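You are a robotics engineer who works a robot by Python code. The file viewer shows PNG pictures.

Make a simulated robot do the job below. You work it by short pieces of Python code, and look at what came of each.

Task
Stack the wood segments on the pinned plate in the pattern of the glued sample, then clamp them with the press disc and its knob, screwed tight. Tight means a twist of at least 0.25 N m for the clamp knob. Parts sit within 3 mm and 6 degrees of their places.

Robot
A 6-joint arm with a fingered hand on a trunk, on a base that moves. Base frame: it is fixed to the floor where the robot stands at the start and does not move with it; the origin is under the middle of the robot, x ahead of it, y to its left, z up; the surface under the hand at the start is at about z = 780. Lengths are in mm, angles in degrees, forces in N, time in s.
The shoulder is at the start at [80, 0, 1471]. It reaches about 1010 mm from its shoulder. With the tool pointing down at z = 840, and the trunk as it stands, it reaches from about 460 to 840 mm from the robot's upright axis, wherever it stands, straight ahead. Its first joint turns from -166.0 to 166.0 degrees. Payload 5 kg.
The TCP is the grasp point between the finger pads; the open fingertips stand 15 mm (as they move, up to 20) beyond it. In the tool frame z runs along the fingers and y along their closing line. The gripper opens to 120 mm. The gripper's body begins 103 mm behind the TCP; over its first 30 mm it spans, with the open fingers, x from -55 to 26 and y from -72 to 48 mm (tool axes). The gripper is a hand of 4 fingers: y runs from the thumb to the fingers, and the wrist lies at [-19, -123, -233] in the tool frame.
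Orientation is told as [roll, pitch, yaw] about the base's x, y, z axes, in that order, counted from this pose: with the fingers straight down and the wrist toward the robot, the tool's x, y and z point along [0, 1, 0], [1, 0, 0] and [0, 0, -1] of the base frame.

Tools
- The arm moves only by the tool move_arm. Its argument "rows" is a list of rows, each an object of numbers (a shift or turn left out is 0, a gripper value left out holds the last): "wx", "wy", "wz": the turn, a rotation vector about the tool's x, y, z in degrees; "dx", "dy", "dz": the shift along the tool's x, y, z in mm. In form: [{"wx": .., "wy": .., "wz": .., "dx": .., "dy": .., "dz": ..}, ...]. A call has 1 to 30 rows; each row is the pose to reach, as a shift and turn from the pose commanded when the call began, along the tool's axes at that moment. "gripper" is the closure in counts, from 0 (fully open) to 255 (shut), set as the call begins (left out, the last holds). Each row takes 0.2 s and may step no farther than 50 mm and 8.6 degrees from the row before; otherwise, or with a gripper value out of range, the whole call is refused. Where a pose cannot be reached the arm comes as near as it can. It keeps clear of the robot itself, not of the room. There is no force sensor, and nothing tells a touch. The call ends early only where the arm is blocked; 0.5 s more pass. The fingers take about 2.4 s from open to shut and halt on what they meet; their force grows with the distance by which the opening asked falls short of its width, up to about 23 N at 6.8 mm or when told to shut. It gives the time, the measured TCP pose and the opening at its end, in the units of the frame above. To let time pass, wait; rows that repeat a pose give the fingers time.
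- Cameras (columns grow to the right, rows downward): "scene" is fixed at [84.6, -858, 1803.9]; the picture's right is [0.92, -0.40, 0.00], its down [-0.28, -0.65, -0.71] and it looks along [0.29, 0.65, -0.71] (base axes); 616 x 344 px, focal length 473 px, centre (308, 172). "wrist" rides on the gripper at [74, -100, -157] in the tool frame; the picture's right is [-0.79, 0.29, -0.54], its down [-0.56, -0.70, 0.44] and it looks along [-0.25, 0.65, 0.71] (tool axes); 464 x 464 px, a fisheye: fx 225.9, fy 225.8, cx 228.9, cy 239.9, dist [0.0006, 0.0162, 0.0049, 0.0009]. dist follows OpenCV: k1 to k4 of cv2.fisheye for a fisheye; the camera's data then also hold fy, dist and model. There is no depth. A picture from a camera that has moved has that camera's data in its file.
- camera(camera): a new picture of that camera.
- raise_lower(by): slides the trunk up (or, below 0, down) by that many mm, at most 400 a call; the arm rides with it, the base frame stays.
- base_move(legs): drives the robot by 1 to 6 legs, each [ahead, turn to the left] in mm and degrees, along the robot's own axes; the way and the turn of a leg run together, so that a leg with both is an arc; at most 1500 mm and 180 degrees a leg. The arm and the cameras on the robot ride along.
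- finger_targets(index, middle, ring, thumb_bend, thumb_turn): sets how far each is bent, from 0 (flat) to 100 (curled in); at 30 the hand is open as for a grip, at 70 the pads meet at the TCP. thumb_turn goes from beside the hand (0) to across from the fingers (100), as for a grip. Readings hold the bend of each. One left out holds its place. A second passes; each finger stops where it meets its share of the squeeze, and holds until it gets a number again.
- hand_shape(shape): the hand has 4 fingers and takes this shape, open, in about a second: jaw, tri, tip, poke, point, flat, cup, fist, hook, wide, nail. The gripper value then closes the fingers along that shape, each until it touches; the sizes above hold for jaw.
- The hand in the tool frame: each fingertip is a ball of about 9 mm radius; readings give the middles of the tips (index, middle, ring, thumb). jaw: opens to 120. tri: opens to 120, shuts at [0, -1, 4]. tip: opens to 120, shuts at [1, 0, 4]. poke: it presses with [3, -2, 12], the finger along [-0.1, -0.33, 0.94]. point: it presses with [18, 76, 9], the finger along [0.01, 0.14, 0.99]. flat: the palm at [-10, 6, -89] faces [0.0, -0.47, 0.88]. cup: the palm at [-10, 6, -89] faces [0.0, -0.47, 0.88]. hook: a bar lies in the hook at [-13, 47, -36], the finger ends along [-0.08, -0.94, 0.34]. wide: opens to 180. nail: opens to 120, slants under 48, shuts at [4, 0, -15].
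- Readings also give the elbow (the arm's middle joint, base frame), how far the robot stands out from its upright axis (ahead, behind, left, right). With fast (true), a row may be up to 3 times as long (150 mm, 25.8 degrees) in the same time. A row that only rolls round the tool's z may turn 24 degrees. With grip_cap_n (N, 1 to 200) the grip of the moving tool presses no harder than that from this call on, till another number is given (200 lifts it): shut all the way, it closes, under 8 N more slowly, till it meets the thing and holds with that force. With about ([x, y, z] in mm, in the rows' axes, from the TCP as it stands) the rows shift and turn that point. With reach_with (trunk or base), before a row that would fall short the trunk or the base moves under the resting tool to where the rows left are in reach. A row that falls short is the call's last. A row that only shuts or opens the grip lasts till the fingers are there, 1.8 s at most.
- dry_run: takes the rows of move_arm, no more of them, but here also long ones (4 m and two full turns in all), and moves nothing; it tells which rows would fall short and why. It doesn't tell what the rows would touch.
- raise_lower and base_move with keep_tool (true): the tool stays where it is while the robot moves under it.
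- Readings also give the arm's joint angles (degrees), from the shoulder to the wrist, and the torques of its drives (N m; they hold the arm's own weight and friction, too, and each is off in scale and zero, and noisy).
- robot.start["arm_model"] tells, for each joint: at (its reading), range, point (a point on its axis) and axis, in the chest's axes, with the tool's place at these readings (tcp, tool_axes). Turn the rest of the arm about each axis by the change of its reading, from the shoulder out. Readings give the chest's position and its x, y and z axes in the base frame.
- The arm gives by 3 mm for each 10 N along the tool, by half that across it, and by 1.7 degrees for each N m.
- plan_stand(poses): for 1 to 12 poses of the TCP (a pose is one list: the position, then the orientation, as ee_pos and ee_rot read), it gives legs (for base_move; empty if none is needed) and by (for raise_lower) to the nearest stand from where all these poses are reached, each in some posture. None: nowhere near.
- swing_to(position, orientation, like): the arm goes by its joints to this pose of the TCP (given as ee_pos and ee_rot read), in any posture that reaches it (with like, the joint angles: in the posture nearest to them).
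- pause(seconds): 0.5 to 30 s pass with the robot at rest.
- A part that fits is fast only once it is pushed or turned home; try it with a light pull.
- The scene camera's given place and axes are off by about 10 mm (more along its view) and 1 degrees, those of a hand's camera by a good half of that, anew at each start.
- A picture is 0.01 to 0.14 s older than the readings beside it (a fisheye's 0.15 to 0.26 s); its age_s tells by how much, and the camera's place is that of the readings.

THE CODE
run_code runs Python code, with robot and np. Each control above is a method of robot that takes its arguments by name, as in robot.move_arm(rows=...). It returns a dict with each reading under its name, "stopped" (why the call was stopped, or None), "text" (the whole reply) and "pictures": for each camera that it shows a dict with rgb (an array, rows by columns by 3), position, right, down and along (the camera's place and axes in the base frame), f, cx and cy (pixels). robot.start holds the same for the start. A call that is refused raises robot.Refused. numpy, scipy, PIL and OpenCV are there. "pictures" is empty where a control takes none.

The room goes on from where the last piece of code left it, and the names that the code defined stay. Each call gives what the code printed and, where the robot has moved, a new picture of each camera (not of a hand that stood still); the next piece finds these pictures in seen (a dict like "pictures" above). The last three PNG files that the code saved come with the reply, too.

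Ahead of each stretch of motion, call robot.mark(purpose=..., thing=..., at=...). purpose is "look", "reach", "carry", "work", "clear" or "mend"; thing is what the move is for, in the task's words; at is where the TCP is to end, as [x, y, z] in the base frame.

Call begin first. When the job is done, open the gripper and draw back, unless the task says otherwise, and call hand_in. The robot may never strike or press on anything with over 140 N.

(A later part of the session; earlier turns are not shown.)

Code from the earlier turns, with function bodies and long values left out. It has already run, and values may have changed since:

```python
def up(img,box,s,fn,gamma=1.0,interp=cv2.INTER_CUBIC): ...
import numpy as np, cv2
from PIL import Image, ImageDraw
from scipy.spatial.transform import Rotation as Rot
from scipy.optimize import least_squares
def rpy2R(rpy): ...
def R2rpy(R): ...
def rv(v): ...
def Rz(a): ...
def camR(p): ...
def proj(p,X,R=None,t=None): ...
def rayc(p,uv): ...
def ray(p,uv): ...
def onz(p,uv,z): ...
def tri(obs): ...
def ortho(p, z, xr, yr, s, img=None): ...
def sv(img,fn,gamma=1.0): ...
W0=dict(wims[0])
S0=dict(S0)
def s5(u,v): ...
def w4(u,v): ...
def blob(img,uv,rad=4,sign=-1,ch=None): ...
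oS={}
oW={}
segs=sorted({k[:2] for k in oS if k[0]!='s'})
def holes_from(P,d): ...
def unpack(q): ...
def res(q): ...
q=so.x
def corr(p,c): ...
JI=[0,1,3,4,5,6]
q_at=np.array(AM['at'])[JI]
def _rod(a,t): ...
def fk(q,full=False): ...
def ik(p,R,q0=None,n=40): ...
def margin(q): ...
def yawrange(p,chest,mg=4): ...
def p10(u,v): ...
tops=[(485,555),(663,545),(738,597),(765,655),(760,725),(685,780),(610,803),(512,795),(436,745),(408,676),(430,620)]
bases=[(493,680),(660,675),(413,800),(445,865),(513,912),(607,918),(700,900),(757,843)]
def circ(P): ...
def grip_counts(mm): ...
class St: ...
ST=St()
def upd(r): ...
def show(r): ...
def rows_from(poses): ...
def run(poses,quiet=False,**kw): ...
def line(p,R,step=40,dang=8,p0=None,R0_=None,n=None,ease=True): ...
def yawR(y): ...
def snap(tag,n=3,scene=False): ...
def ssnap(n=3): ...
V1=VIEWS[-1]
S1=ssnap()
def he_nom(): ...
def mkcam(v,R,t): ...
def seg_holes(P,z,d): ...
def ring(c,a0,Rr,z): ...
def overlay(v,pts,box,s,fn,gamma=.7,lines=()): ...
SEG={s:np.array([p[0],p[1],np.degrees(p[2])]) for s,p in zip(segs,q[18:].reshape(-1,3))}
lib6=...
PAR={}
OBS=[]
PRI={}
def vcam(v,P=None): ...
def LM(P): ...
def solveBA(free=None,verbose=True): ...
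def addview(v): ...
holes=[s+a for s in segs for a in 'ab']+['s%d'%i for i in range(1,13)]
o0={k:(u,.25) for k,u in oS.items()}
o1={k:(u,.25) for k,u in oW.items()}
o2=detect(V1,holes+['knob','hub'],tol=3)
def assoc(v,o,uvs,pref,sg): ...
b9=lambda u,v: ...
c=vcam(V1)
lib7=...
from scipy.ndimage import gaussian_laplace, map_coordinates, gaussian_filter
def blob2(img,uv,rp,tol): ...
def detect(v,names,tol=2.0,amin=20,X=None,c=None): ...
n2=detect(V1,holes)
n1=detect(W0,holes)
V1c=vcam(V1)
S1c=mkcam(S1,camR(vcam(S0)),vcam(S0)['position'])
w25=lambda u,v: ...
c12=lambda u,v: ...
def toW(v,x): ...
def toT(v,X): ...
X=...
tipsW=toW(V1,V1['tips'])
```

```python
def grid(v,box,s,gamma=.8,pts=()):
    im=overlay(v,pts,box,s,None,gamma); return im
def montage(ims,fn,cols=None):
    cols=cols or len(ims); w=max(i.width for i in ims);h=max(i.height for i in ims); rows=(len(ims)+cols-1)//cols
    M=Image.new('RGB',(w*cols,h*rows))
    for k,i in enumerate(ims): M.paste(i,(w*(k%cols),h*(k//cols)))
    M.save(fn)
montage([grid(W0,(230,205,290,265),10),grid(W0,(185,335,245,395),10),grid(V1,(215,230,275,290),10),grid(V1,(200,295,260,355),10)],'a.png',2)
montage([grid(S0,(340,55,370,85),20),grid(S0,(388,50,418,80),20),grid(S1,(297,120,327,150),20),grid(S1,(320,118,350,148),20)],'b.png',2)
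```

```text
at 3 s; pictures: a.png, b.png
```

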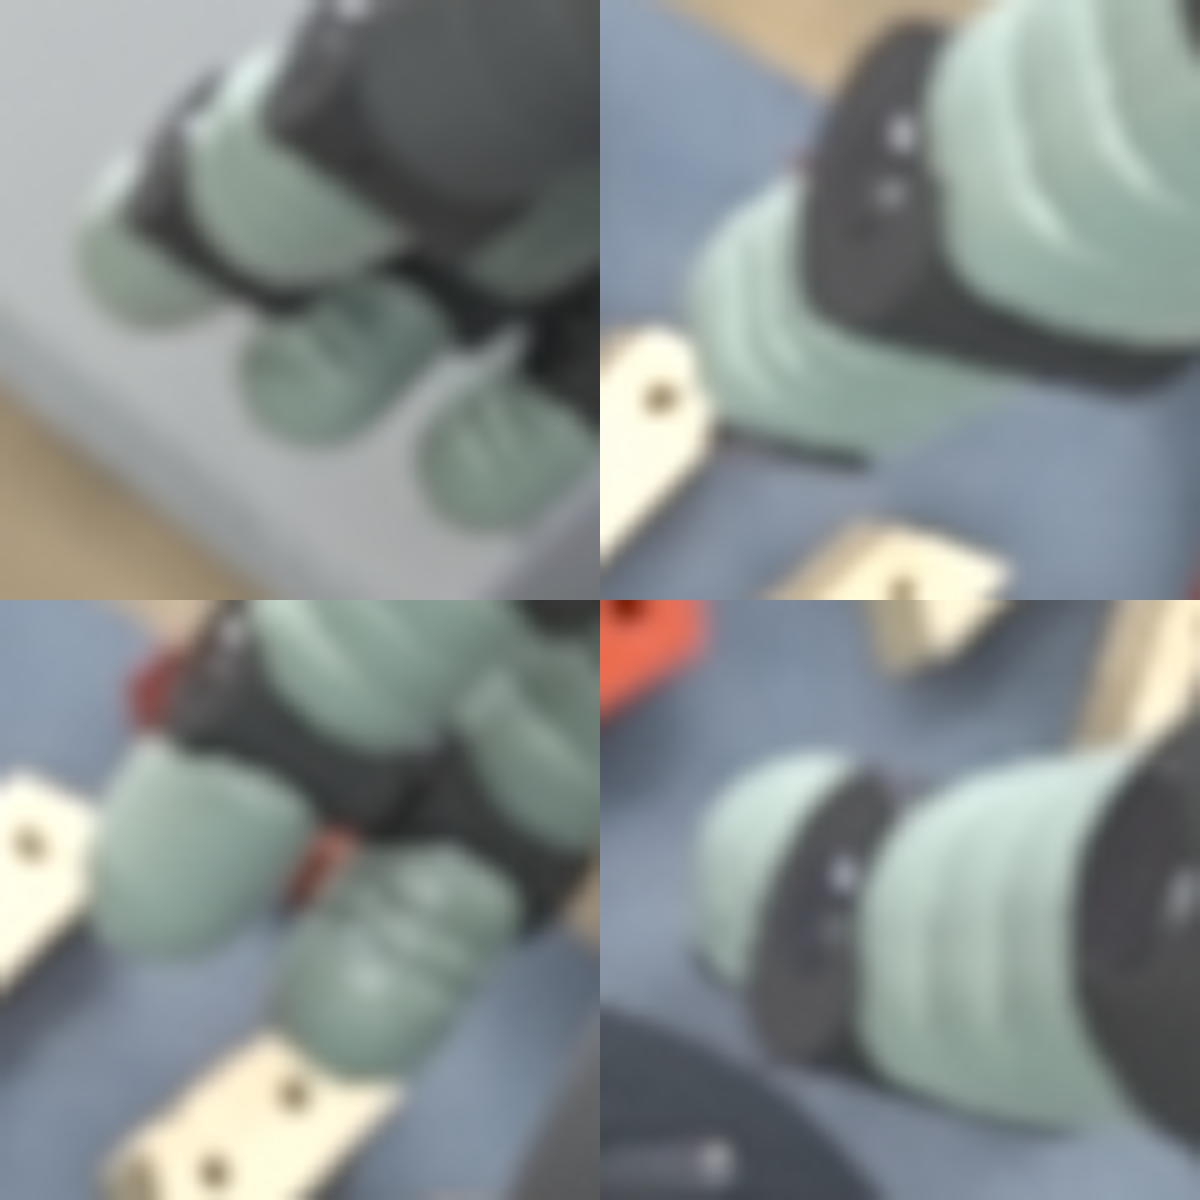

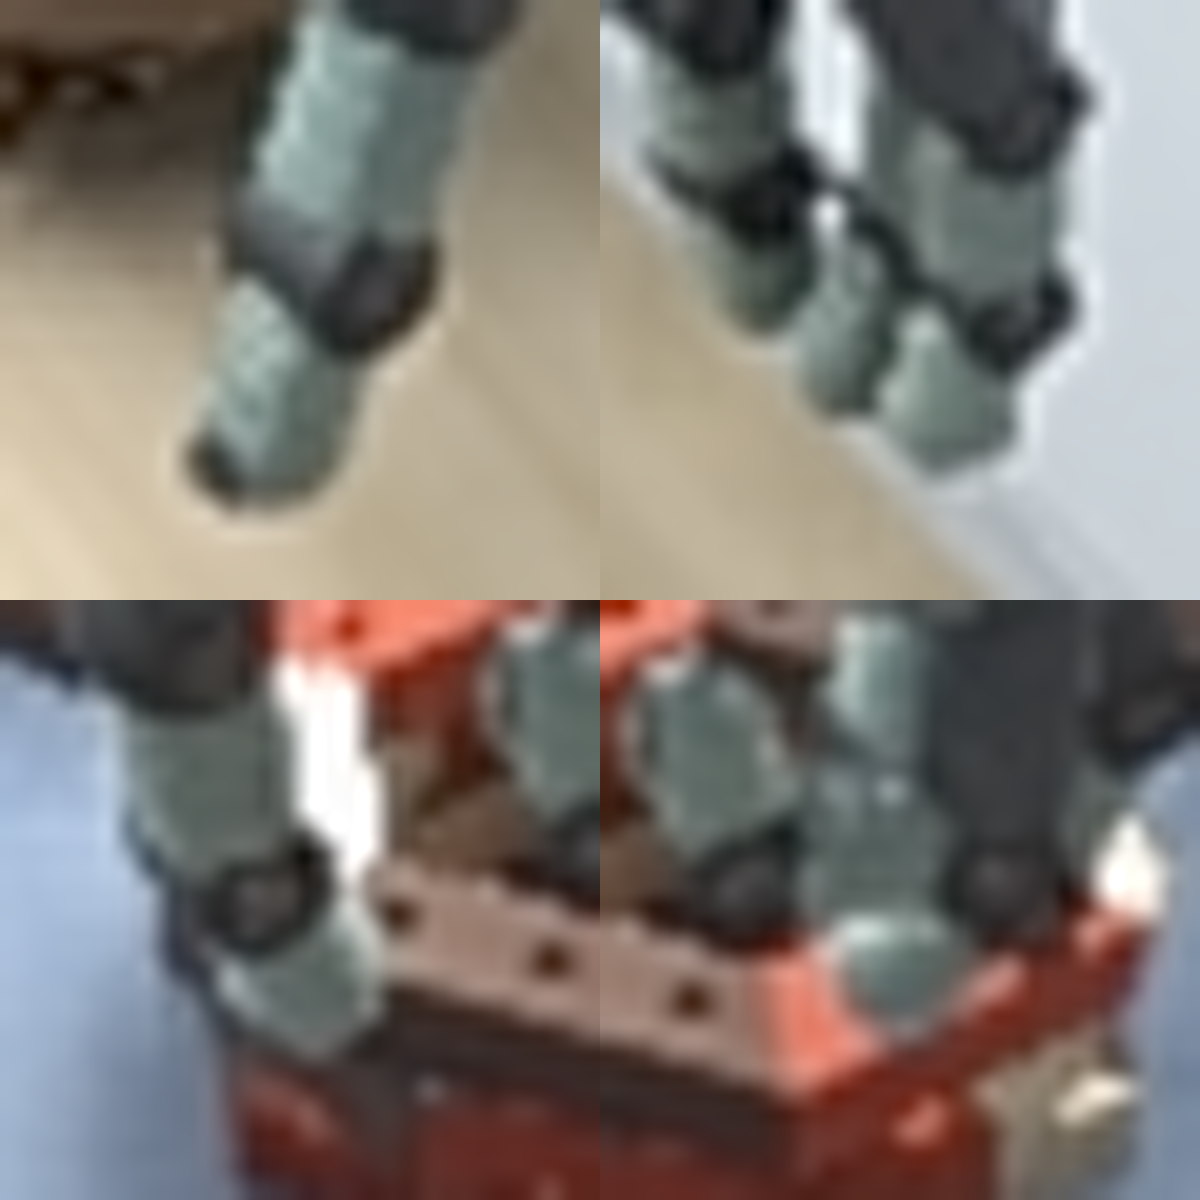

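```python
z=lambda x0,y0,s:(lambda u,v:np.array([x0+(u+.5)/s-.5,y0+(v+.5)/s-.5]))
FIX={}
for v in (W0,V1):
    for i,x in enumerate(toW(v,v['tips'])): FIX['f%s%d'%(v['tag'],i)]=x
_LM0=LM
def LM(P):
    X=_LM0(P); X.update(FIX); return X
a=z(230,205,10); o1.update({'fstart0':(a(158,255),.8),'fstart1':(a(315,372),.8),'fstart2':(a(492,460),.8),'fstart3':(z(185,335,10)(210,325),1.5)})
a=z(215,230,10); o2.update({'fway10':(a(172,280),.8),'fway11':(a(362,400),.8),'fway13':(z(200,295,10)(215,272),1.2)})
a=z(388,50,20); o0.update({'fstart0':(a(160,275),.5),'fstart1':(a(245,355),.5),'fstart2':(a(340,408),.5),'fstart3':(z(340,55,20)(275,432),.5),'fway13':(z(297,120,20)(312,392),.5),'fway11':(z(320,118,20)(300,365),.5)})
solveBA()
X=LM(PAR)
for v,o in OBS:
    print({k:(proj(vcam(v),X[k])-o[k][0]).round(1).tolist() for k in o if k[0]=='f'})
V1c=vcam(V1); S1c=mkcam(S1,camR(vcam(S0)),vcam(S0)['position'])
for nm,a,b in [('thIP',(572,822),(350,690)),('thMCP',(678,822),(315,565))]:
    Xx,e=tri([(V1c,w25(*a)),(S1c,c12(*b))]); print(nm,toT(V1,Xx).round(1),e)
for s in segs: print(s,PAR[s].round(1))
```

```text
cost 71.2 390
sc [10.93  3.16 -5.82 -0.74  0.53 -0.87] +- [3.52 2.96 2.88 0.1  0.12 0.16]
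he [-3.01  0.15 11.6  -0.37 -0.1   0.08] +- [0.77 0.75 1.02 0.14 0.14 0.13]
g [809.06 845.25  25.3 ] +- [1.   0.92 0.07]
samp [609.91 137.74 116.19] +- [0.67 0.58 0.18]
pl [440.15 -67.    10.86 855.75 807.89 901.12] +- [0.82 0.82 0.25 1.   1.27 2.05]
knob [409.16  92.19 816.08] +- [0.84 0.88 1.6 ]
hub [450.06 208.38 816.91] +- [0.98 1.5  2.31]
v_start [ 0.3  -0.12  0.31 -0.01 -0.01 -0.07] +- [0.48 0.43 0.46 0.08 0.09 0.08]
v_way1 [-0.25  0.14 -0.39  0.01  0.02  0.05] +- [0.46 0.43 0.48 0.08 0.09 0.08]
{'fstart0': [0.0, -0.1], 'fstart1': [0.3, 0.3], 'fstart2': [0.5, 0.0], 'fstart3': [-0.2, 0.2], 'fway13': [0.3, -1.4], 'fway11': [-0.8, 0.3]}
{'fstart0': [-0.1, -0.2], 'fstart1': [-0.8, -0.4], 'fstart2': [1.2, 0.2], 'fstart3': [1.5, 0.6]}
{'fway10': [-1.2, 0.3], 'fway11': [-0.6, 1.0], 'fway13': [1.6, -4.0]}
thIP [  2.5 -39.8 -16.9] [array([ 1.39, -2.62]), array([-0.69,  0.39])]
thMCP [ -0.3 -46.8 -57.5] [array([ 0.23, -0.49]), array([-0.1 ,  0.07])]
b1 [588.1 253.2  -2.1]
b2 [685.4 253.4 -14.8]
b3 [732.5 189.4 -96.8]
b4 [ 681.2    7.9 -178.1]
b5 [ 415.5 -238.   -77.3]
b6 [ 495.7 -269.   -26.6]
c1 [648.1 -41.3 -25. ]
c2 [ 629.1 -103.4  -28.9]
c3 [ 610.2 -152.5   -6.6]
c4 [ 647.7 -265.6  -29.2]
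c5 [ 513.  -214.5    6.3]
c6 [ 343.7 -236.4  -87.8]
r1 [ 727.1   99.9 -102.9]
r2 [ 486.6   59.3 -111.4]
r3 [566.3 -34.3 -38.4]
r4 [705.  -95.5 -92.9]
r5 [ 548.5 -112.7 -100.7]
r6 [ 652.3 -203.6   -5.3]
at 3 s; pictures: none, as the robot has not moved
```

```python
def onx(c,v,uv,x):
    d=ray(c,uv)@v['tR']; o=toT(v,c['position']); return (o+d*(x-o[0])/d[0]).round(1)
a=z(190,160,5)
print('idx DIP',onx(V1c,V1,a(238,372),20),'PIP',onx(V1c,V1,a(342,262),20))
print('th IP',onx(V1c,V1,a(166,828),10),'MCP',onx(V1c,V1,a(330,840),12))
print('ring PIP',onx(S1c,V1,c12(722,685),-43),'DIP',onx(S1c,V1,c12(568,690),-42),'tip',onx(S1c,V1,c12(540,590),-33),'MCP',onx(S1c,V1,c12(745,480),-40))
print('mid PIP',onx(S1c,V1,c12(810,585),-21))
print('th IP',onx(S1c,V1,c12(360,718),-10),'MCP',onx(S1c,V1,c12(315,572),-12))
S0c=vcam(S0); h9=z(300,0,9)
print('open: th IP',onx(S0c,W0,h9(535,628),-10),'MCP',onx(S0c,W0,h9(555,498),-12))
print('open ring DIP',onx(S0c,W0,h9(975,597),-45),'PIP',onx(S0c,W0,h9(980,505),-45),'MCP',onx(S0c,W0,h9(925,395),-45))
W0c=vcam(W0)
print('open idx DIP',onx(W0c,W0,z(230,205,10)(170,150),17),'PIP',onx(W0c,W0,z(230,205,10)(325,45),17),'th IP',onx(W0c,W0,z(185,335,10)(288,180),10))
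# widths
for nm,u,v_,P in [('thumb mid',(240,768),(225,925),[0,-43,-38]),('thumb MCP',(430,700),(400,965),[0,-47,-57]),('thumb prox',(520,455),(640,860),[0,-47,-85]),('idx prox',(440,178),(500,312),[10,45,-55])]:
    D=np.linalg.norm(toT(V1,V1c['position'])-P); print(nm,D*np.arccos(ray(V1c,a(*u))@ray(V1c,a(*v_))))
print(toT(V1,V1c['position']))
```

```text
idx DIP [ 20.   40.4 -12. ] PIP [ 20.   49.6 -38.3]
th IP [ 10.  -43.6 -21.4] MCP [ 12.  -52.4 -60.7]
ring PIP [-43.   30.2 -35.9] DIP [-42.   -4.9 -44.2] tip [-33.   -8.1 -65.5] MCP [-40.   34.2 -88.4]
mid PIP [-21.   59.8 -37.6]
th IP [-10.  -40.1 -20.6] MCP [-12.  -50.6 -66.1]
open: th IP [-10.  -58.9 -22.6] MCP [-12.  -57.3 -66.5]
open ring DIP [-45.   69.6 -18.6] PIP [-45.   65.7 -50.6] MCP [-45.   40.1 -92.6]
open idx DIP [ 17.   64.3 -11.4] PIP [ 17.   59.3 -36.2] th IP [ 10.  -62.3 -20. ]
thumb mid 19.74228268282056
thumb MCP 29.419669297527438
thumb prox 39.68076496891592
idx prox 22.96031797442642
[  73.31808008  -94.00339333 -148.12124049]
at 3 s; pictures: none, as the robot has not moved
```

```python
lib8=r'''
def hand_caps(op,mid='curl',ring_='curl'):
    # capsules (a,b,ra,rb) in tool frame for opening op
    k=(op-40)/80.
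    t=np.array([1,-(op/2+9),3.5]); ip=np.array([0,-41.8-(19*k if k>0 else 27*k),-20.5]); mc=np.array([0,-51.5-(6*k if k>0 else 16*k),-63]); tb=np.array([0,-45,-105.])
    i0=np.array([1 if mid=='curl' else 11,op/2+8.5,4]); di=np.array([3 if mid=='curl' else 11,41+(25*k if k>0 else 28*k),-12]); pi=np.array([5.5 if mid=='curl' else 10,52+(9*k if k>0 else 16*k),-37]); mi=np.array([9,38,-82.])
    C=[('th',t,ip,9.5,11),('th',ip,mc,10.5,11),('th',mc,mc*.5+tb*.5,14,18),('th',mc*.5+tb*.5,tb,18,18),('ix',i0,di,8.7,10),('ix',di,pi,10,11),('ix',pi,mi,11.5,13)]
    for nm,x,dy,dz,st in(('mid',-13,4,2,mid),('ring',-34,0,0,ring_)):
        if st=='curl':
            P=np.array([[x,36+dy,-88+dz],[x,30+dy,-36+dz],[x,-5+dy,-44+dz],[x,-8+dy,-66+dz]],float)
        else: P=np.array([[x,42,-84],[x,pi[1]+5,-38],[x+1,di[1]+2,-12],[x+1.5,i0[1],4]],float)
        C+=[(nm,P[0],P[1],12,11.5),(nm,P[1],P[2],10.5,10),(nm,P[2],P[3],9.5,8.7)]
    for x in(10,-15,-40): C.append(('palm',np.array([x,30,-92.]),np.array([x,-60,-142.]),17,19))
    pts=[];rad=[];nms=[]
    for nm,a,b,ra,rb in C:
        n=max(2,int(np.linalg.norm(b-a)/3))
        for s in np.linspace(0,1,n): pts.append(a+(b-a)*s); rad.append(ra+(rb-ra)*s); nms.append(nm)
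    return np.array(pts),np.array(rad),np.array(nms)
def d_post(P,c,r,ztop):
    h=np.hypot(P[:,0]-c[0],P[:,1]-c[1]); return np.hypot(h,np.maximum(P[:,2]-(ztop-r),0))-r
SW=22.;SL=67.;STH=18.
def d_seg(P,c,psi,ztop,zbot=None):
    n=np.array([np.cos(np.radians(psi)),np.sin(np.radians(psi))]); u=np.array([-n[1],n[0]])
    a=np.abs((P[:,:2]-c[:2])@u); b=(P[:,:2]-c[:2])@n
    V=np.array([[0,SW/2],[SL/2,SW/2],[SL/2-SW*.57735,-SW/2],[0,-SW/2]]); Q=np.c_[a,b]; d=np.full(len(P),1e9)
    for i in range(3):
        e=V[i+1]-V[i]; t=np.clip((Q-V[i])@e/(e@e),0,1); d=np.minimum(d,np.linalg.norm(Q-V[i]-t[:,None]*e,axis=1))
    ins=(np.abs(b)<SW/2)&(a<SL/2-(SW/2-b)*.57735); d[ins]=0
    return np.hypot(d,np.maximum(P[:,2]-ztop,0))
def grasp_pose(c,psi,ztop,mode,e,al,dep=5.5):
    Rb=yawR(psi if mode=='T' else psi+180); R=Rb@rv([0,al,0])
    g=np.array([c[0],c[1],ztop-dep])-e*Rb[:,0]
    return g-R@np.array([1,0,4.]),R
'''
open('lib.py','a').write(lib8); exec(lib8)
ctr=np.zeros(2); AP=47.2
def clear_place(mode,e,al,ztop,op,mid='curl'):
    p,R=grasp_pose([AP,0],0,ztop,mode,e,al); P,rad,nm=hand_caps(op,mid); P=p+P@R.T
    out={}
    d=d_post(P,ctr,4.2,904)-rad; out['rod']=(round(d.min(),1),nm[d.argmin()])
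    D=np.min([d_post(P,x,3,858.5) for x in ring(ctr,15,48.9,0)],0)-rad; out['pin']=(round(D.min(),1),nm[D.argmin()])
    return out,P,rad,nm
for mode in 'TF':
  for e,al in((8,20),(10,15),(11,18),(10,22),(8,26),(12,12)):
    s=''
    for zt in(823,832,841,859):
        o,P,rad,nm=clear_place(mode,e,al,zt,23); o2_=clear_place(mode,e,al,zt,32)[0]
        s+=' | %d rod %.1f/%.1f %s pin %.1f/%.1f %s'%(zt,o['rod'][0],o2_['rod'][0],o['rod'][1],o['pin'][0],o2_['pin'][0],o['pin'][1])
    nb=min((d_seg(P,AP*np.array([np.cos(np.radians(a)),np.sin(np.radians(a))]),a,859)-rad).min() for a in(60,-60))
    print(mode,e,al,'nb %.1f'%nb,s)
```

```text
T 8 20 nb 5.9  | 823 rod 5.4/3.9 th pin -1.1/-1.1 mid | 832 rod 5.4/3.9 th pin 2.1/2.1 mid | 841 rod 5.4/3.9 th pin 8.5/8.9 th | 859 rod 5.4/3.9 th pin 8.5/12.9 th
T 10 15 nb 4.6  | 823 rod 5.4/3.9 th pin -1.0/-1.0 mid | 832 rod 5.4/3.9 th pin 3.6/3.6 mid | 841 rod 5.4/3.9 th pin 8.2/10.9 th | 859 rod 5.4/3.9 th pin 8.2/12.7 th
T 11 18 nb 3.5  | 823 rod 7.3/5.9 th pin -0.6/-0.6 mid | 832 rod 7.3/5.9 th pin 3.1/3.1 mid | 841 rod 7.3/5.9 th pin 8.1/10.0 th | 859 rod 7.3/5.9 th pin 8.1/12.6 th
T 10 22 nb 4.0  | 823 rod 7.8/6.3 th pin -0.1/-0.1 mid | 832 rod 7.8/6.3 th pin 2.4/2.4 mid | 841 rod 7.8/6.3 th pin 8.2/8.7 th | 859 rod 7.8/6.3 th pin 8.2/12.7 th
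T 8 26 nb 5.2  | 823 rod 7.4/5.6 th pin 0.2/0.2 mid | 832 rod 7.4/5.6 th pin 1.5/1.5 mid | 841 rod 7.4/5.6 th pin 7.1/7.1 mid | 859 rod 7.4/5.6 th pin 8.5/12.9 th
T 12 12 nb 2.9  | 823 rod 6.0/4.6 th pin -0.7/-0.7 mid | 832 rod 6.0/4.6 th pin 4.5/4.5 mid | 841 rod 6.0/4.6 th pin 8.0/12.0 th | 859 rod 6.0/4.6 th pin 8.0/12.5 th
F 8 20 nb 7.0  | 823 rod 0.9/-0.0 ix pin -11.9/-11.9 mid | 832 rod 0.9/-0.0 ix pin -6.6/-6.6 mid | 841 rod 0.9/-0.0 ix pin -4.2/-4.2 ring | 859 rod 0.9/-0.0 ix pin 8.5/10.6 th
F 10 15 nb 5.2  | 823 rod 0.4/-0.2 ix pin -12.8/-12.8 mid | 832 rod 0.4/-0.2 ix pin -6.2/-6.2 ring | 841 rod 0.4/-0.2 ix pin -1.8/-1.8 ring | 859 rod 0.4/-0.2 ix pin 8.1/12.6 th
F 11 18 nb 4.4  | 823 rod 2.9/2.0 ix pin -10.2/-10.2 mid | 832 rod 2.9/2.0 ix pin -5.2/-5.2 mid | 841 rod 2.9/2.0 ix pin -1.8/-1.8 ring | 859 rod 2.9/2.0 ix pin 8.0/12.5 th
F 10 22 nb 5.2  | 823 rod 3.6/2.5 ix pin -8.7/-8.7 mid | 832 rod 3.6/2.5 ix pin -6.2/-6.2 mid | 841 rod 3.6/2.5 ix pin -2.6/-2.6 ring | 859 rod 3.6/2.5 ix pin 8.1/10.2 th
F 8 26 nb 3.6  | 823 rod 3.3/1.8 ix pin -9.9/-9.9 mid | 832 rod 3.3/1.8 ix pin -7.4/-7.4 mid | 841 rod 3.3/1.8 ix pin -3.7/-3.7 ring | 859 rod 3.3/1.8 ix pin 7.0/7.0 ring
F 12 12 nb 3.5  | 823 rod 0.5/0.3 ix pin -12.2/-12.2 mid | 832 rod 0.5/0.3 ix pin -5.4/-5.4 ring | 841 rod 0.5/0.3 ix pin 0.1/0.1 ring | 859 rod 0.5/0.3 ix pin 8.0/12.5 th
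at 3 s; pictures: none, as the robot has not moved
```

```python
wrap=lambda a:(a+180)%360-180
PSI0={'b1':88,'b2':75,'b3':173,'b4':-88,'b5':-167,'b6':63,'c1':-115,'c2':-119,'c3':-97,'c4':61,'c5':96,'c6':-178,'r1':-13,'r2':159,'r3':52,'r4':-3,'r5':169,'r6':85}
def psi_of(s):
    a=PAR[s][2]; return wrap(a+90) if abs(wrap(a+90-PSI0[s]))<45 else wrap(a-90)
def reachm(p,R,chest):
    yaw=R2rpy(R)[2]; q=q_at.copy(); pc=np.array(p)-chest
    Rl=Rz(-yaw)@R
    for y in np.linspace(0,yaw,max(2,int(abs(yaw)/30)+1)): q,e=ik(pc,Rz(y)@Rl,q,n=25)
    return (margin(q) if e<.5 else -99),q
E_,AL_=11,18
PL=PAR['pl']
def slot_c(a): return PL[:2]+47.2*np.array([np.cos(np.radians(a)),np.sin(np.radians(a))])
slots=[wrap(PL[2]+15+30*k) for k in range(12)]
for bx in(0,-50):
 for dz in (-60,0,45,88):
  ch=np.array([bx,0,1469.6+dz]); print('base',bx,'trunk',dz)
  s=''
  for a in sorted(slots):
    t=''
    for mode in 'TF':
        m=min(reachm(*grasp_pose(slot_c(a),a,zt,mode,E_,AL_),ch)[0] for zt in(825,895))
        if m>1: t+='%s%d'%(mode,m)
    s+=' %d:%s'%(a,t)
  print(s); s=''
  for sg in segs:
    t=''
    for mode in 'TF':
        m=min(reachm(*grasp_pose(PAR[sg],psi_of(sg),zt,mode,E_,AL_),ch)[0] for zt in(809,860))
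        if m>1: t+='%s%d'%(mode,m)
    s+=' %s:%s'%(sg,t)
  print(s)
```

```text
base 0 trunk -60
 -154:F5 -124: -94:T15 -64:T15 -34:T18 -4:T26 25:T14 55: 85:F3 115:F11 145:F9 175:F16
 b1:T19F4 b2: b3:F54 b4:T21 b5:F11 b6:T1F19 c1:T7F18 c2:T7F16 c3:T23 c4:F20 c5:F32 c6:F10 r1:T52 r2:F22 r3:T13 r4:T45 r5:F37 r6:F29
base 0 trunk 0
 -154:F13 -124: -94:T24 -64:T24 -34:T27 -4:T34 25:T21 55:T7 85:F11 115:F20 145:F18 175:F25
 b1:F12 b2: b3:F55 b4:T29 b5:F18 b6:F26 c1:T15 c2:T15 c3:T31 c4:F28 c5:F41 c6:F17 r1:T62 r2:F32 r3:T20F2 r4:T54 r5:F46 r6:F37
base 0 trunk 45
 -154:F19 -124:T5F4 -94:T30 -64:T32 -34:T34 -4:T41 25:T27 55:T12 85:F17 115:F28 145:F26 175:F32
 b1:F19 b2: b3:F42 b4:T35 b5:F24 b6:F32 c1:T22 c2:T21 c3:T37 c4:F32 c5:F49 c6:F23 r1:T50 r2:F39 r3:T27F9 r4:T39 r5:F53 r6:F44
base 0 trunk 88
 -154:F24 -124:T11F10 -94:T35F3 -64:T39 -34:T42 -4:T49 25:T33 55:T18F5 85:T6F22 115:F36 145:F34 175:F40
 b1: b2: b3: b4:T30 b5:T7F30 b6:F38 c1: c2:T22 c3:T43 c4: c5:F57 c6:T2F28 r1:T33 r2:F48 r3:F14 r4: r5:F59 r6:F41
base -50 trunk -60
 -154:F9 -124: -94:T15 -64:T21 -34:T24 -4:T30 25:T17 55:T3 85:F5 115:F16 145:F13 175:F20
 b1:F9 b2: b3:F54 b4:T25 b5:F15 b6:F19 c1:T12 c2:T11 c3:T25 c4:F24 c5:F36 c6:F14 r1:T56 r2:F28 r3:T17 r4:T50 r5:F40 r6:F32
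base -50 trunk 0
 -154:F16 -124:T1F3 -94:T23 -64:T30 -34:T33 -4:T39 25:T25 55:T10 85:F13 115:F25 145:F22 175:F29
 b1:F18 b2: b3:F37 b4:T33 b5:F22 b6:F26 c1:T20 c2:T20 c3:T33 c4:F23 c5:F44 c6:F22 r1:T46 r2:F37 r3:T25F6 r4:T35 r5:F49 r6:F40
base -50 trunk 45
 -154:F22 -124:T6F8 -94:T29F1 -64:T37 -34:T40 -4:T46 25:T30 55:T16F2 85:T4F19 115:F32 145:F30 175:F36
 b1: b2: b3: b4:T25 b5:T2F28 b6:F32 c1: c2: c3:T39 c4: c5:F51 c6:F27 r1:T28 r2:F45 r3:F14 r4: r5:F55 r6:
base -50 trunk 88
 -154:F28 -124:T12F14 -94:T35 -64:T45 -34:T47 -4:T52 25:T36 55:T22F8 85:T10F24 115:F40 145:F37 175:F44
 b1: b2: b3: b4: b5:T5F34 b6:F38 c1: c2: c3:T39 c4: c5:F57 c6:T2F33 r1: r2:F53 r3: r4: r5:F59 r6:
at 3 s; pictures: none, as the robot has not moved
```

```python
lib9=r'''
SHP=dict(L=67.,wo=11.,wi=11.,rh=3.5,d=25.3,th=18.,psf=1.1)
def seg_frame(c,psi,z):
    return np.array([c[0],c[1],z],float),Rz(psi)   # local x = outward (long side), y = along, z = up; origin on top face between holes
def seg_poly(S):
    k=np.tan(np.radians(30)); l2=S['L']/2; s2=l2-(S['wo']+S['wi'])*k
    return np.array([[S['wo'],-l2],[S['wo'],l2],[-S['wi'],s2],[-S['wi'],-s2]])
def poly_cov(Q,U,V):
    # soft coverage of convex polygon Q (image coords, dense edge) -> signed distance
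    A=0.5*np.sum(Q[:,0]*np.roll(Q[:,1],-1)-np.roll(Q[:,0],-1)*Q[:,1]); sg=np.sign(A); d=np.full(U.shape,1e9)
    for i in range(len(Q)):
        e=Q[(i+1)%len(Q)]-Q[i]; e=e/(np.linalg.norm(e)+1e-9); d=np.minimum(d,sg*(e[0]*(V-Q[i,1])-e[1]*(U-Q[i,0])))
    return d
class SegFit:
    def __init__(s,cam,t,R,occl=None,S=None,margin=5,ss=2):
        s.cam=cam; s.S=dict(SHP if S is None else S); s.t0=np.array(t,float); s.R0=R; s.ss=ss
        Pp=seg_poly(s.S); C=np.r_[np.c_[Pp,np.zeros(4)],np.c_[Pp,np.full(4,-s.S['th'])]]@R.T+t; uv=proj(cam,C)
        H,Wd=cam['rgb'].shape[:2]
        x0,y0=np.maximum(np.floor(uv.min(0)-margin-4).astype(int),0); x1,y1=np.minimum(np.ceil(uv.max(0)+margin+5).astype(int),[Wd,H]); s.box=(x0,y0,x1,y1)
        s.img=cam['rgb'][y0:y1,x0:x1].astype(float)
        V,U=np.mgrid[y0:y1,x0:x1].astype(float); s.U,s.V=U,V
        us=x0+(np.arange((x1-x0)*ss)+.5)/ss-.5; vs=y0+(np.arange((y1-y0)*ss)+.5)/ss-.5
        s.D=ray(cam,np.stack(np.meshgrid(us,vs),-1)); s.o=np.array(cam['position'],float)
        # virtual pinhole toward the segment
        a=(t-s.o)/np.linalg.norm(t-s.o); b=np.cross(a,[0.3,0.8,0.1]); b/=np.linalg.norm(b); s.B=np.array([b,np.cross(a,b),a]).T
        Dv=s.D@s.B; F=cam['f']*ss; s.F=F; s.Uv=F*Dv[...,0]/Dv[...,2]; s.Vv=F*Dv[...,1]/Dv[...,2]
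        hull=cv2.convexHull(uv.astype(np.float32))[:,0]; s.mask=poly_cov(hull,U,V)>-margin
        s.w=s.mask.astype(float)
        if occl is not None:
            Dp=ray(cam,np.stack([U,V],-1)); P,rad=occl; rel=P-s.o; pr=Dp@rel.T; dd=np.sqrt(np.maximum((rel**2).sum(1)-pr**2,0))-rad
            s.w*=(dd.min(-1)>0)
        s.w*=np.hypot(U-232,V-232)<260 if cam.get('model')=='fisheye' else 1
    def vp(s,X):
        Xc=(X-s.o)@s.B; return s.F*Xc[:,:2]/Xc[:,2:]
    def layers(s,t,R,S):
        Pp=seg_poly(S); T=np.c_[Pp,np.zeros(4)]@R.T+t; Bo=T-R[:,2]*S['th']
        cov=lambda Q:np.clip(poly_cov(s.vp(Q),s.Uv,s.Vv)+.5,0,1)
        top=cov(T); L=[]
        k=((t-s.o)@R[:,2])/(s.D@R[:,2]); Hh=(s.o+s.D*k[...,None]-t)@R; sc=s.F/np.linalg.norm(t-s.o)*.85
        hs=[np.clip((S['rh']-np.hypot(Hh[...,0],Hh[...,1]-sg*S['d']/2))*sc+.5,0,1) for sg in(-1,1)]
        top=top-hs[0]-hs[1]; L=[top,top*Hh[...,1]/30,hs[0],hs[1]]; tot=top+hs[0]+hs[1]
        if not hasattr(s,'vis'):
            s.vis=[]
            for i in range(4):
                j=(i+1)%4; n=np.cross(T[j]-T[i],R[:,2]); n/=np.linalg.norm(n); vv=s.o-(T[i]+T[j])/2
                if n@vv/np.linalg.norm(vv)>.03: s.vis.append(i)
        for i in s.vis:
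            j=(i+1)%4; c=cov(np.array([T[i],T[j],Bo[j],Bo[i]])); L.append(c); tot=tot+c
        bg=np.clip(1-tot,0,1); L+=[bg,bg*s.Uv/s.F*8,bg*s.Vv/s.F*8]
        if s.ao:
            sh=gaussian_filter(cov(Bo),3*sc); L+=[bg*sh,bg*sh*s.Uv/s.F*8,bg*sh*s.Vv/s.F*8]
        h,w=s.U.shape
        return np.stack([cv2.resize(cv2.GaussianBlur(l,(0,0),S['psf']*s.ss),(w,h),interpolation=cv2.INTER_AREA) for l in L],-1)
    def fit(s,dof='xyψ',shape=(),ao=True,prior=None,iters=2):
        s.ao=ao; idx=[{'x':0,'y':1,'z':2,'a':3,'b':4,'ψ':5}[c] for c in dof]; m=s.w>0; I=s.img[m]; w=np.ones(m.sum())
        def un(x):
            d=np.zeros(6); d[idx]=x[:len(idx)]; S=dict(s.S); S.update({k:s.S[k]+x[len(idx)+i] for i,k in enumerate(shape)})
            return s.t0+s.R0@d[:3],s.R0@rv(d[3:]),S,d
        def f(x,full=False):
            t,R,S,d=un(x); A=s.layers(t,R,S); Am=A[m]; Aw=Am*w[:,None]
            co=np.linalg.solve(Aw.T@Aw+1e-5*np.eye(Am.shape[1]),Aw.T@(I*w[:,None])); r=Am@co-I
            if full: return A@co,r
            r=(r*w[:,None]).ravel()/25
            return r if prior is None else np.r_[r,d[idx]/np.array(prior)]
        x=np.zeros(len(idx)+len(shape))
        for it in range(iters+1):
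            J=lambda x:np.stack([(f(x+.05*e)-f(x-.05*e))/.1 for e in np.eye(len(x))],1)
            so=least_squares(f,x,jac=J,max_nfev=8,xtol=1e-3); x=so.x
            s.syn,r=f(x,True); e=np.linalg.norm(r,axis=1); w=1/np.sqrt(1+(e/18)**2)
        s.t,s.R,s.Sf,s.d=un(x); s.rms=np.median(e); s.sd=np.sqrt(np.diag(np.linalg.pinv(so.jac.T@so.jac))); return s
    def pic(s,k=6):
        im=np.concatenate([s.img,s.syn*(s.w>0)[...,None],(128+2*(s.img-s.syn))*(s.w>0)[...,None]],1)
        return Image.fromarray(np.clip(cv2.resize(im.astype(np.float32),None,fx=k,fy=k,interpolation=cv2.INTER_CUBIC),0,255).astype(np.uint8))
'''
open('lib.py','a').write(lib9); exec(lib9)
import time; t0=time.time(); ims=[]
for v,sg in((V1,'r2'),(V1,'r3'),(V1,'b1'),(V1,'c1'),(W0,'r1'),(W0,'b3'),(W0,'r2'),(W0,'b4')):
    F=SegFit(vcam(v),*seg_frame(PAR[sg],psi_of(sg),PAR['g'][0])).fit('xyψ',('L','wo','wi','rh','d','psf'))
    print(sg,F.d.round(2),{k:round(x,2) for k,x in F.Sf.items()},round(F.rms,1),F.sd.round(2)); ims.append(F.pic(4))
montage(ims,'a.png',2); print(time.time()-t0)
```

```text
r2 [0.08 0.14 0.   0.   0.   0.2 ] {'L': np.float64(68.24), 'wo': np.float64(11.52), 'wi': np.float64(11.93), 'rh': np.float64(2.31), 'd': np.float64(25.64), 'th': 18.0, 'psf': np.float64(1.53)} 5.5 [0.09 0.07 0.18 0.39 0.18 0.21 0.34 0.19 0.07]
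r3 [-0.01 -0.05  0.    0.    0.    0.44] {'L': np.float64(69.75), 'wo': np.float64(12.29), 'wi': np.float64(13.14), 'rh': np.float64(0.92), 'd': np.float64(25.39), 'th': 18.0, 'psf': np.float64(1.59)} 8.1 [0.24 0.13 0.27 0.44 0.32 0.28 0.8  0.35 0.06]
b1 [-0.18  0.17  0.    0.    0.    0.49] {'L': np.float64(66.72), 'wo': np.float64(12.83), 'wi': np.float64(10.96), 'rh': np.float64(1.26), 'd': np.float64(25.24), 'th': 18.0, 'psf': np.float64(1.43)} 6.9 [0.22 0.14 0.42 0.41 0.28 0.35 1.51 0.42 0.08]
c1 [-0.14 -0.07  0.    0.    0.    0.3 ] {'L': np.float64(70.12), 'wo': np.float64(13.73), 'wi': np.float64(12.45), 'rh': np.float64(2.73), 'd': np.float64(25.09), 'th': 18.0, 'psf': np.float64(1.04)} 8.6 [0.16 0.13 0.22 0.33 0.18 0.19 0.39 0.33 0.05]
r1 [-0.09  0.3   0.    0.    0.   -0.27] {'L': np.float64(70.86), 'wo': np.float64(12.75), 'wi': np.float64(12.45), 'rh': np.float64(0.31), 'd': np.float64(25.25), 'th': 18.0, 'psf': np.float64(1.72)} 9.4 [0.29 0.2  0.46 0.78 0.36 0.44 0.26 0.34 0.07]
b3 [-0.39  0.3   0.    0.    0.    0.73] {'L': np.float64(68.18), 'wo': np.float64(12.12), 'wi': np.float64(12.95), 'rh': np.float64(0.49), 'd': np.float64(25.71), 'th': 18.0, 'psf': np.float64(1.97)} 11.3 [0.77 0.33 0.56 0.86 0.92 0.94 1.34 0.99 0.12]
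r2 [-0.21  0.29  0.    0.    0.    0.09] {'L': np.float64(69.47), 'wo': np.float64(13.3), 'wi': np.float64(11.52), 'rh': np.float64(2.54), 'd': np.float64(25.24), 'th': 18.0, 'psf': np.float64(1.21)} 6.2 [0.16 0.14 0.31 0.52 0.22 0.37 0.47 0.33 0.09]
b4 [-0.01 -0.71  0.    0.    0.   -1.54] {'L': np.float64(69.55), 'wo': np.float64(14.2), 'wi': np.float64(10.87), 'rh': np.float64(0.95), 'd': np.float64(24.91), 'th': 18.0, 'psf': np.float64(1.41)} 5.7 [0.7  0.27 0.69 0.9  0.79 0.86 3.56 0.92 0.11]
24.907423734664917
at 3 s; pictures: a.png
```

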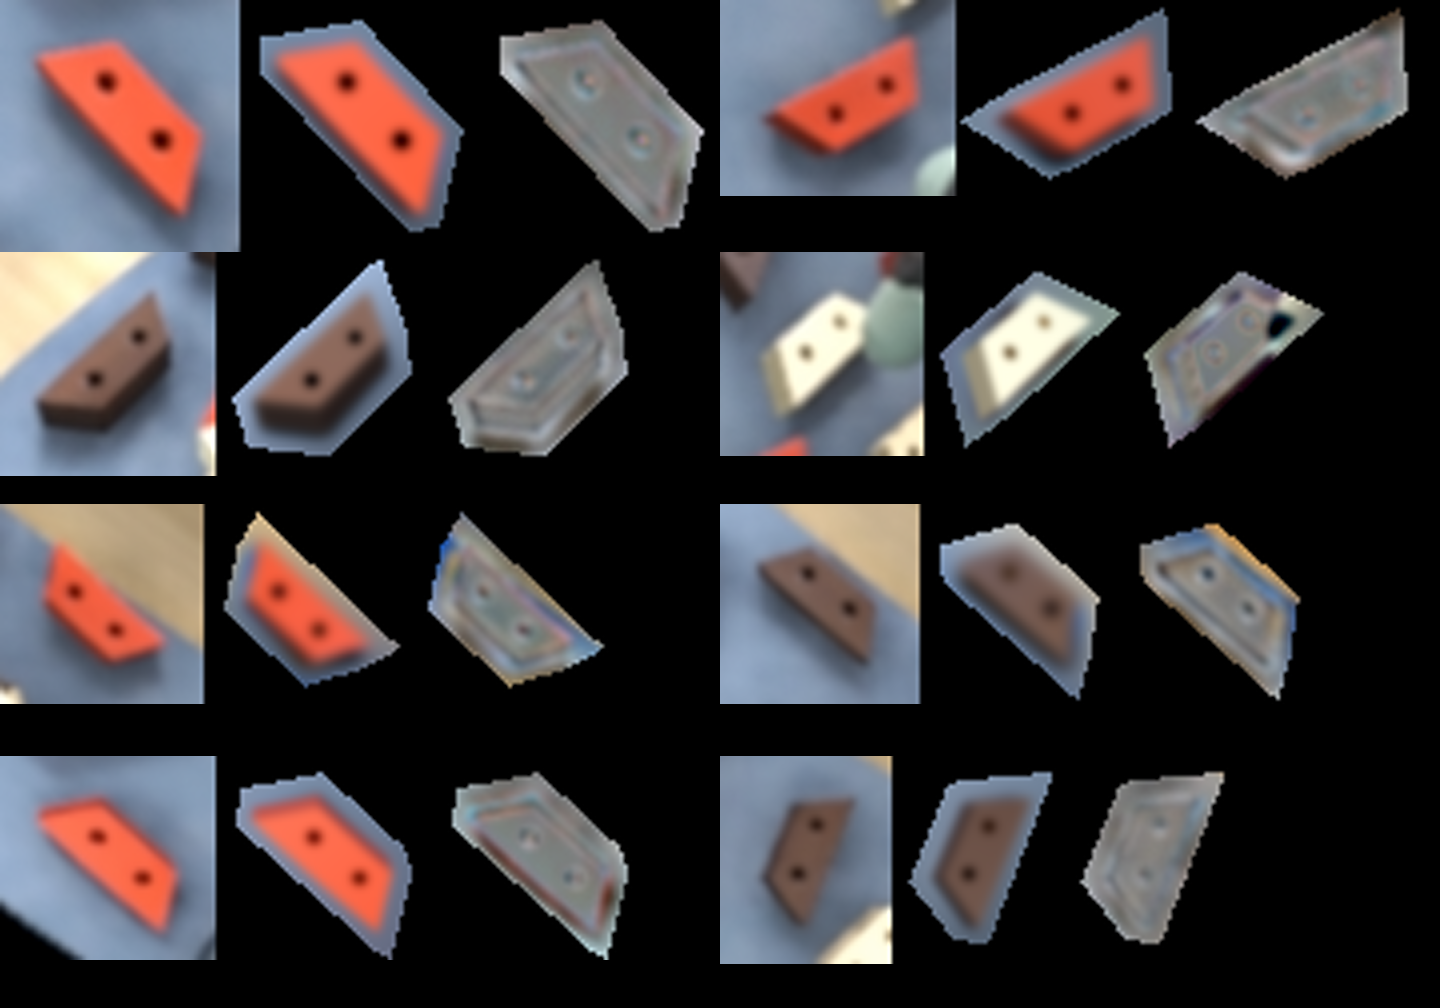

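```python
SHP.update(L=68,wo=12,wi=12,rh=3.0,psf=1.25); SW=24.;SL=68.
lib10=r'''
from scipy.interpolate import CubicSpline, PchipInterpolator
LOOSE=set(segs); PLACED=[]; EXTRA=dict(knob=True,disc=True)
def d_cyl(P,c,r,zt): return np.hypot(np.maximum(np.hypot(P[:,0]-c[0],P[:,1]-c[1])-r,0),np.maximum(P[:,2]-zt,0))
def obst(P,skip=()):
    zs=PAR['g'][0]; pl=PAR['pl']; D={}
    D['mat']=P[:,2]-(zs-18)
    for s in LOOSE:
        if s not in skip: D[s]=d_seg(P,PAR[s],psi_of(s),zs)
    D['sample']=np.min([d_seg(P,PAR['samp'][:2]+47.2*np.array([np.cos(np.radians(a)),np.sin(np.radians(a))]),a,PAR['g'][1]-18*(k%2)) for k,a in enumerate(PAR['samp'][2]-15+30*np.arange(12))],0)
    D['plate']=d_cyl(P,pl,77,ZPL); D['rod']=d_post(P,pl,4.2,ZROD)
    D['pins']=np.min([d_post(P,x,2.7,ZPIN) for x in ring(pl,pl[2],48.9,0)],0)
    if PLACED: D['placed']=np.min([d_seg(P,slot_c(a),a,zt) for a,zt,_ in PLACED],0)
    if EXTRA['knob']: D['knob']=d_cyl(P,PAR['knob'],20,PAR['knob'][2]+1)
    if EXTRA['disc']: D['disc']=np.minimum(d_cyl(P,PAR['hub'],62,zs-12),d_cyl(P,PAR['hub'],16,PAR['hub'][2]+1))
    return {k:v for k,v in D.items() if k not in skip}
ZPL=805.;ZPIN=858.5;ZROD=904.
def slot_c(a): return PAR['pl'][:2]+47.2*np.array([np.cos(np.radians(a)),np.sin(np.radians(a))])
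def seg_pts():
    Pp=seg_poly(SHP); o=[]
    for i in range(4):
        for s in np.linspace(0,1,12,endpoint=False): 
            for zz in(0,-18): o.append(np.r_[Pp[i]+(Pp[(i+1)%4]-Pp[i])*s,zz])
    for y in np.arange(-24,25,4): 
        for x in(-6,0,6): o.append([x,y,-18])
    return np.array(o)
def clearance(poses,op,held=None,skip=(),thr=8,mid='curl',start=None,sub=3):
    H,rad,nm=hand_caps(op,mid); out={}
    if held is not None:
        Q=held[0]+seg_pts()@held[1].T; H=np.r_[H,Q]; rad=np.r_[rad,np.zeros(len(Q))]; nm=np.r_[nm,['seg']*len(Q)]
    prev=start
    for i,(p,R) in enumerate(poses):
        for pp,RR in ([(p,R)] if prev is None else line(p,R,p0=prev[0],R0_=prev[1],n=sub,ease=False)):
            for k,d in obst(pp+H@RR.T,skip).items():
                d=d-rad; j=d.argmin()
                if d[j]<thr and (k not in out or d[j]<out[k][0]): out[k]=(round(float(d[j]),1),str(nm[j]),i)
        prev=(p,R)
    return out
def yaw_of(R): return np.degrees(np.arctan2(R[1,1],R[0,1]))
def path(vias,Rend,step=45,dang=8.0,rot=(0,1),p0=None,Ra=None,v0=.45,v1=.35):
    # smooth path through vias; yaw goes the way through 0 (no wrap), spread over fraction rot of the length
    p0=ST.cp if p0 is None else p0; Ra=ST.cR if Ra is None else Ra
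    W=np.array([p0]+[np.array(v,float) for v in vias]); d=np.r_[0,np.cumsum(np.linalg.norm(np.diff(W,axis=0),axis=1)**.75+1e-3)]
    sp=PchipInterpolator(d/d[-1],W); u=np.linspace(0,1,600); P=sp(u); s=np.r_[0,np.cumsum(np.linalg.norm(np.diff(P,axis=0),axis=1))]
    y0,y1=yaw_of(Ra),yaw_of(Rend); La,Lb=Rz(-y0)@Ra,Rz(-y1)@Rend; wl=Rot.from_matrix(Lb@La.T).as_rotvec()
    k=np.clip((s/s[-1]-rot[0])/(rot[1]-rot[0]),0,1); ang=np.hypot(y1-y0,np.degrees(np.linalg.norm(wl)))
    c=np.r_[0,np.cumsum(np.maximum(np.diff(s)/step,np.diff(k)*ang/dang))]
    n=int(np.ceil(c[-1]+2-v0-v1)); v=np.ones(n); v[0]=v0; v[-1]=v1
    if n>2 and v1<.3: v[-2]=.6
    while v.sum()<c[-1]: v=np.insert(v,1,1.)
    cs=np.cumsum(v)/v.sum()*c[-1]; out=[]
    for x in cs:
        kk=np.interp(x,c,k); out.append((sp(np.interp(x,c,u)),Rz(y0+(y1-y0)*kk)@Rot.from_rotvec(wl*kk).as_matrix()@La))
    return out
def jcheck(poses,dz=0):
    q=np.array(ST.r['joint angles'])[JI]; ch=np.array(ST.r['chest position'])+[0,0,dz]; Rc=np.array(ST.r['chest axes']).T; m=[];mq=0
    for p,R in poses:
        q2,e=ik(Rc.T@(p-ch),Rc.T@R,q); m.append(margin(q2) if e<.5 else -99); mq=max(mq,np.abs(q2-q).max()); q=q2
    return round(min(m),1),int(np.argmin(m)),round(mq,1),q.round()
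def dry(poses):
    r=robot.dry_run(rows=rows_from(poses[:30])); return r['text']
'''
open('lib.py','a').write(lib10); exec(lib10)
zs=PAR['g'][0]
for sg,mode in [('r3','T'),('r1','T'),('r4','T'),('c1','T'),('c2','T'),('c3','T'),('b4','T'),('b1','T'),('b2','T'),('r2','F'),('r5','F'),('r6','F'),('c4','F'),('c5','F'),('c6','F'),('b3','F'),('b5','F'),('b6','F')]:
    p,R=grasp_pose(PAR[sg],psi_of(sg),zs,mode,E_,AL_)
    print(sg,mode,round(yaw_of(R)),clearance([(p+[0,0,h],R) for h in(40,20,0)],38,skip=(sg,'mat')))
p,R=grasp_pose(PAR['r3'],psi_of('r3'),zs,'T',E_,AL_)
ps=path([p+[0,0,40]],R); print(len(ps),clearance(ps,38,thr=20),jcheck(ps),dry(ps))
```

```text
r3 T 52 {'r5': (4.7, 'th', 2)}
r1 T -13 {}
r4 T -3 {'c2': (7.4, 'th', 2)}
c1 T -115 {'b4': (-7.6, 'th', 2), 'c2': (5.3, 'ix', 2)}
c2 T -119 {'c3': (1.8, 'ix', 2), 'c1': (7.2, 'th', 2)}
c3 T -97 {'c2': (5.0, 'th', 2)}
b4 T -88 {'c1': (0.2, 'ix', 2)}
b1 T 88 {'sample': (-3.1, 'th', 2)}
b2 T 75 {}
r2 F -21 {}
r5 F -11 {'c3': (2.5, 'ix', 2), 'plate': (5.7, 'th', 2)}
r6 F -95 {'c3': (-7.0, 'th', 2), 'c4': (-1.4, 'ix', 2)}
c4 F -119 {'r6': (3.4, 'th', 2)}
c5 F -84 {'b6': (-0.7, 'ix', 2)}
c6 F 2 {}
b3 F -7 {'sample': (5.4, 'th', 2)}
b5 F 13 {'b6': (6.4, 'ix', 2)}
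b6 F -117 {'c5': (-4.1, 'th', 2)}
9 {} (np.float64(22.1), 8, np.float64(11.1), array([ 22.,  22.,  67.,  40., -93., -67.])) every row is in reach
fingertips at the last pose, as now bent (base frame): [[584.0, -13.0, 847.0], [602.0, -26.0, 840.0], [613.0, -80.0, 901.0], [559.0, -63.0, 845.0]]
at 3 s; pictures: scene, wrist
```

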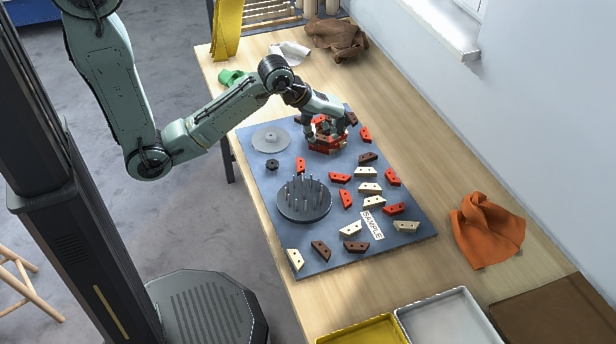

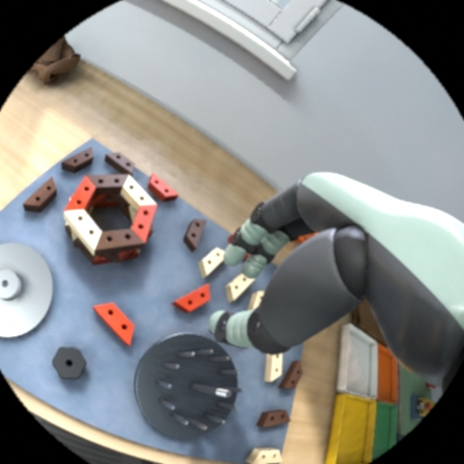

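```python
robot.mark(purpose='reach',thing='red wood segment',at=[float(x) for x in p])
r=robot.hand_shape(shape='tip'); upd(r); show(r); print(r['bend'])
r=run(ps,gripper=grip_counts(40)); print(r['bend'])
V2=snap('pre_r3'); addview(V2)
o=detect(V2,holes+['knob'],tol=3); print(sorted(o)); OBS.append((V2,o)); solveBA()
X=LM(PAR)
overlay(V2,[proj(vcam(V2),x) for k,x in X.items() if k[0]!='f']+list(proj(vcam(V2),toW(V2,V2['tips']))),(0,0,464,464),2.5,'a.png')
S2=ssnap(); up(S2['rgb'],(300,120,400,220),10,'b.png',.8)
```

```text
t 3.7 pos [522.6, -9.4, 965.3] rot [-0.1, -0.1, -4.9] cmd [520. -10. 965.] [ 0.  0. -5.] open 115.6 stop None
   tips [[1.0, 67.7, 2.9], [-12.3, -2.4, -51.0], [-32.9, -8.0, -65.9], [-0.2, -67.9, 2.4]] q [3.3, -4.9, 0.0, 124.9, -1.1, -83.0, 1.4] chest z 1469.6
[30.0, 90.0, 95.0, 31.0, 100.0]
t 6.0 pos [576.8, -39.9, 848.2] rot [18.2, -0.3, 51.6] cmd [576.6 -42.5 847.1] [18.   0.  51.6] open 36.2 stop None
   tips [[0.3, 27.0, 4.7], [-11.0, -4.1, -56.2], [-32.9, -7.9, -65.3], [0.3, -29.8, 4.1]] q [21.5, 22.1, 0.0, 66.8, 40.7, -92.8, -66.4] chest z 1469.6
[57.0, 93.0, 95.0, 58.0, 100.0]
['b3b', 'c2b', 'c3a', 'c3b', 'knob', 'r1a', 'r2a', 'r2b', 'r3a', 'r4b', 'r5a', 'r6a', 's10', 's11', 's2', 's5', 's6', 's7', 's8', 's9']
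cost 81.0 436
sc [ 9.    0.91 -4.11 -0.72  0.55 -0.91] +- [3.4  2.64 2.73 0.09 0.11 0.15]
he [-2.61 -0.55 11.38 -0.49 -0.05  0.09] +- [0.71 0.69 0.74 0.11 0.13 0.12]
g [808.9  845.15  25.34] +- [0.77 0.71 0.06]
samp [609.62 137.53 116.11] +- [0.58 0.5  0.17]
pl [439.4  -67.48  10.8  855.59 807.61 901.05] +- [0.71 0.72 0.25 0.81 1.1  1.96]
knob [408.62  92.26 815.57] +- [0.75 0.81 0.96]
hub [449.65 208.64 816.54] +- [0.91 1.44 2.15]
v_start [ 0.08  0.05  0.08 -0.03 -0.01 -0.04] +- [0.44 0.42 0.42 0.08 0.08 0.07]
v_way1 [-0.91  0.24 -0.58  0.03  0.01  0.07] +- [0.54 0.42 0.4  0.08 0.08 0.07]
v_pre_r3 [ 0.96  0.25  0.25 -0.02  0.01 -0.04] +- [0.58 0.46 0.43 0.08 0.08 0.07]
at 6 s; pictures: scene, wrist, a.png, b.png
```

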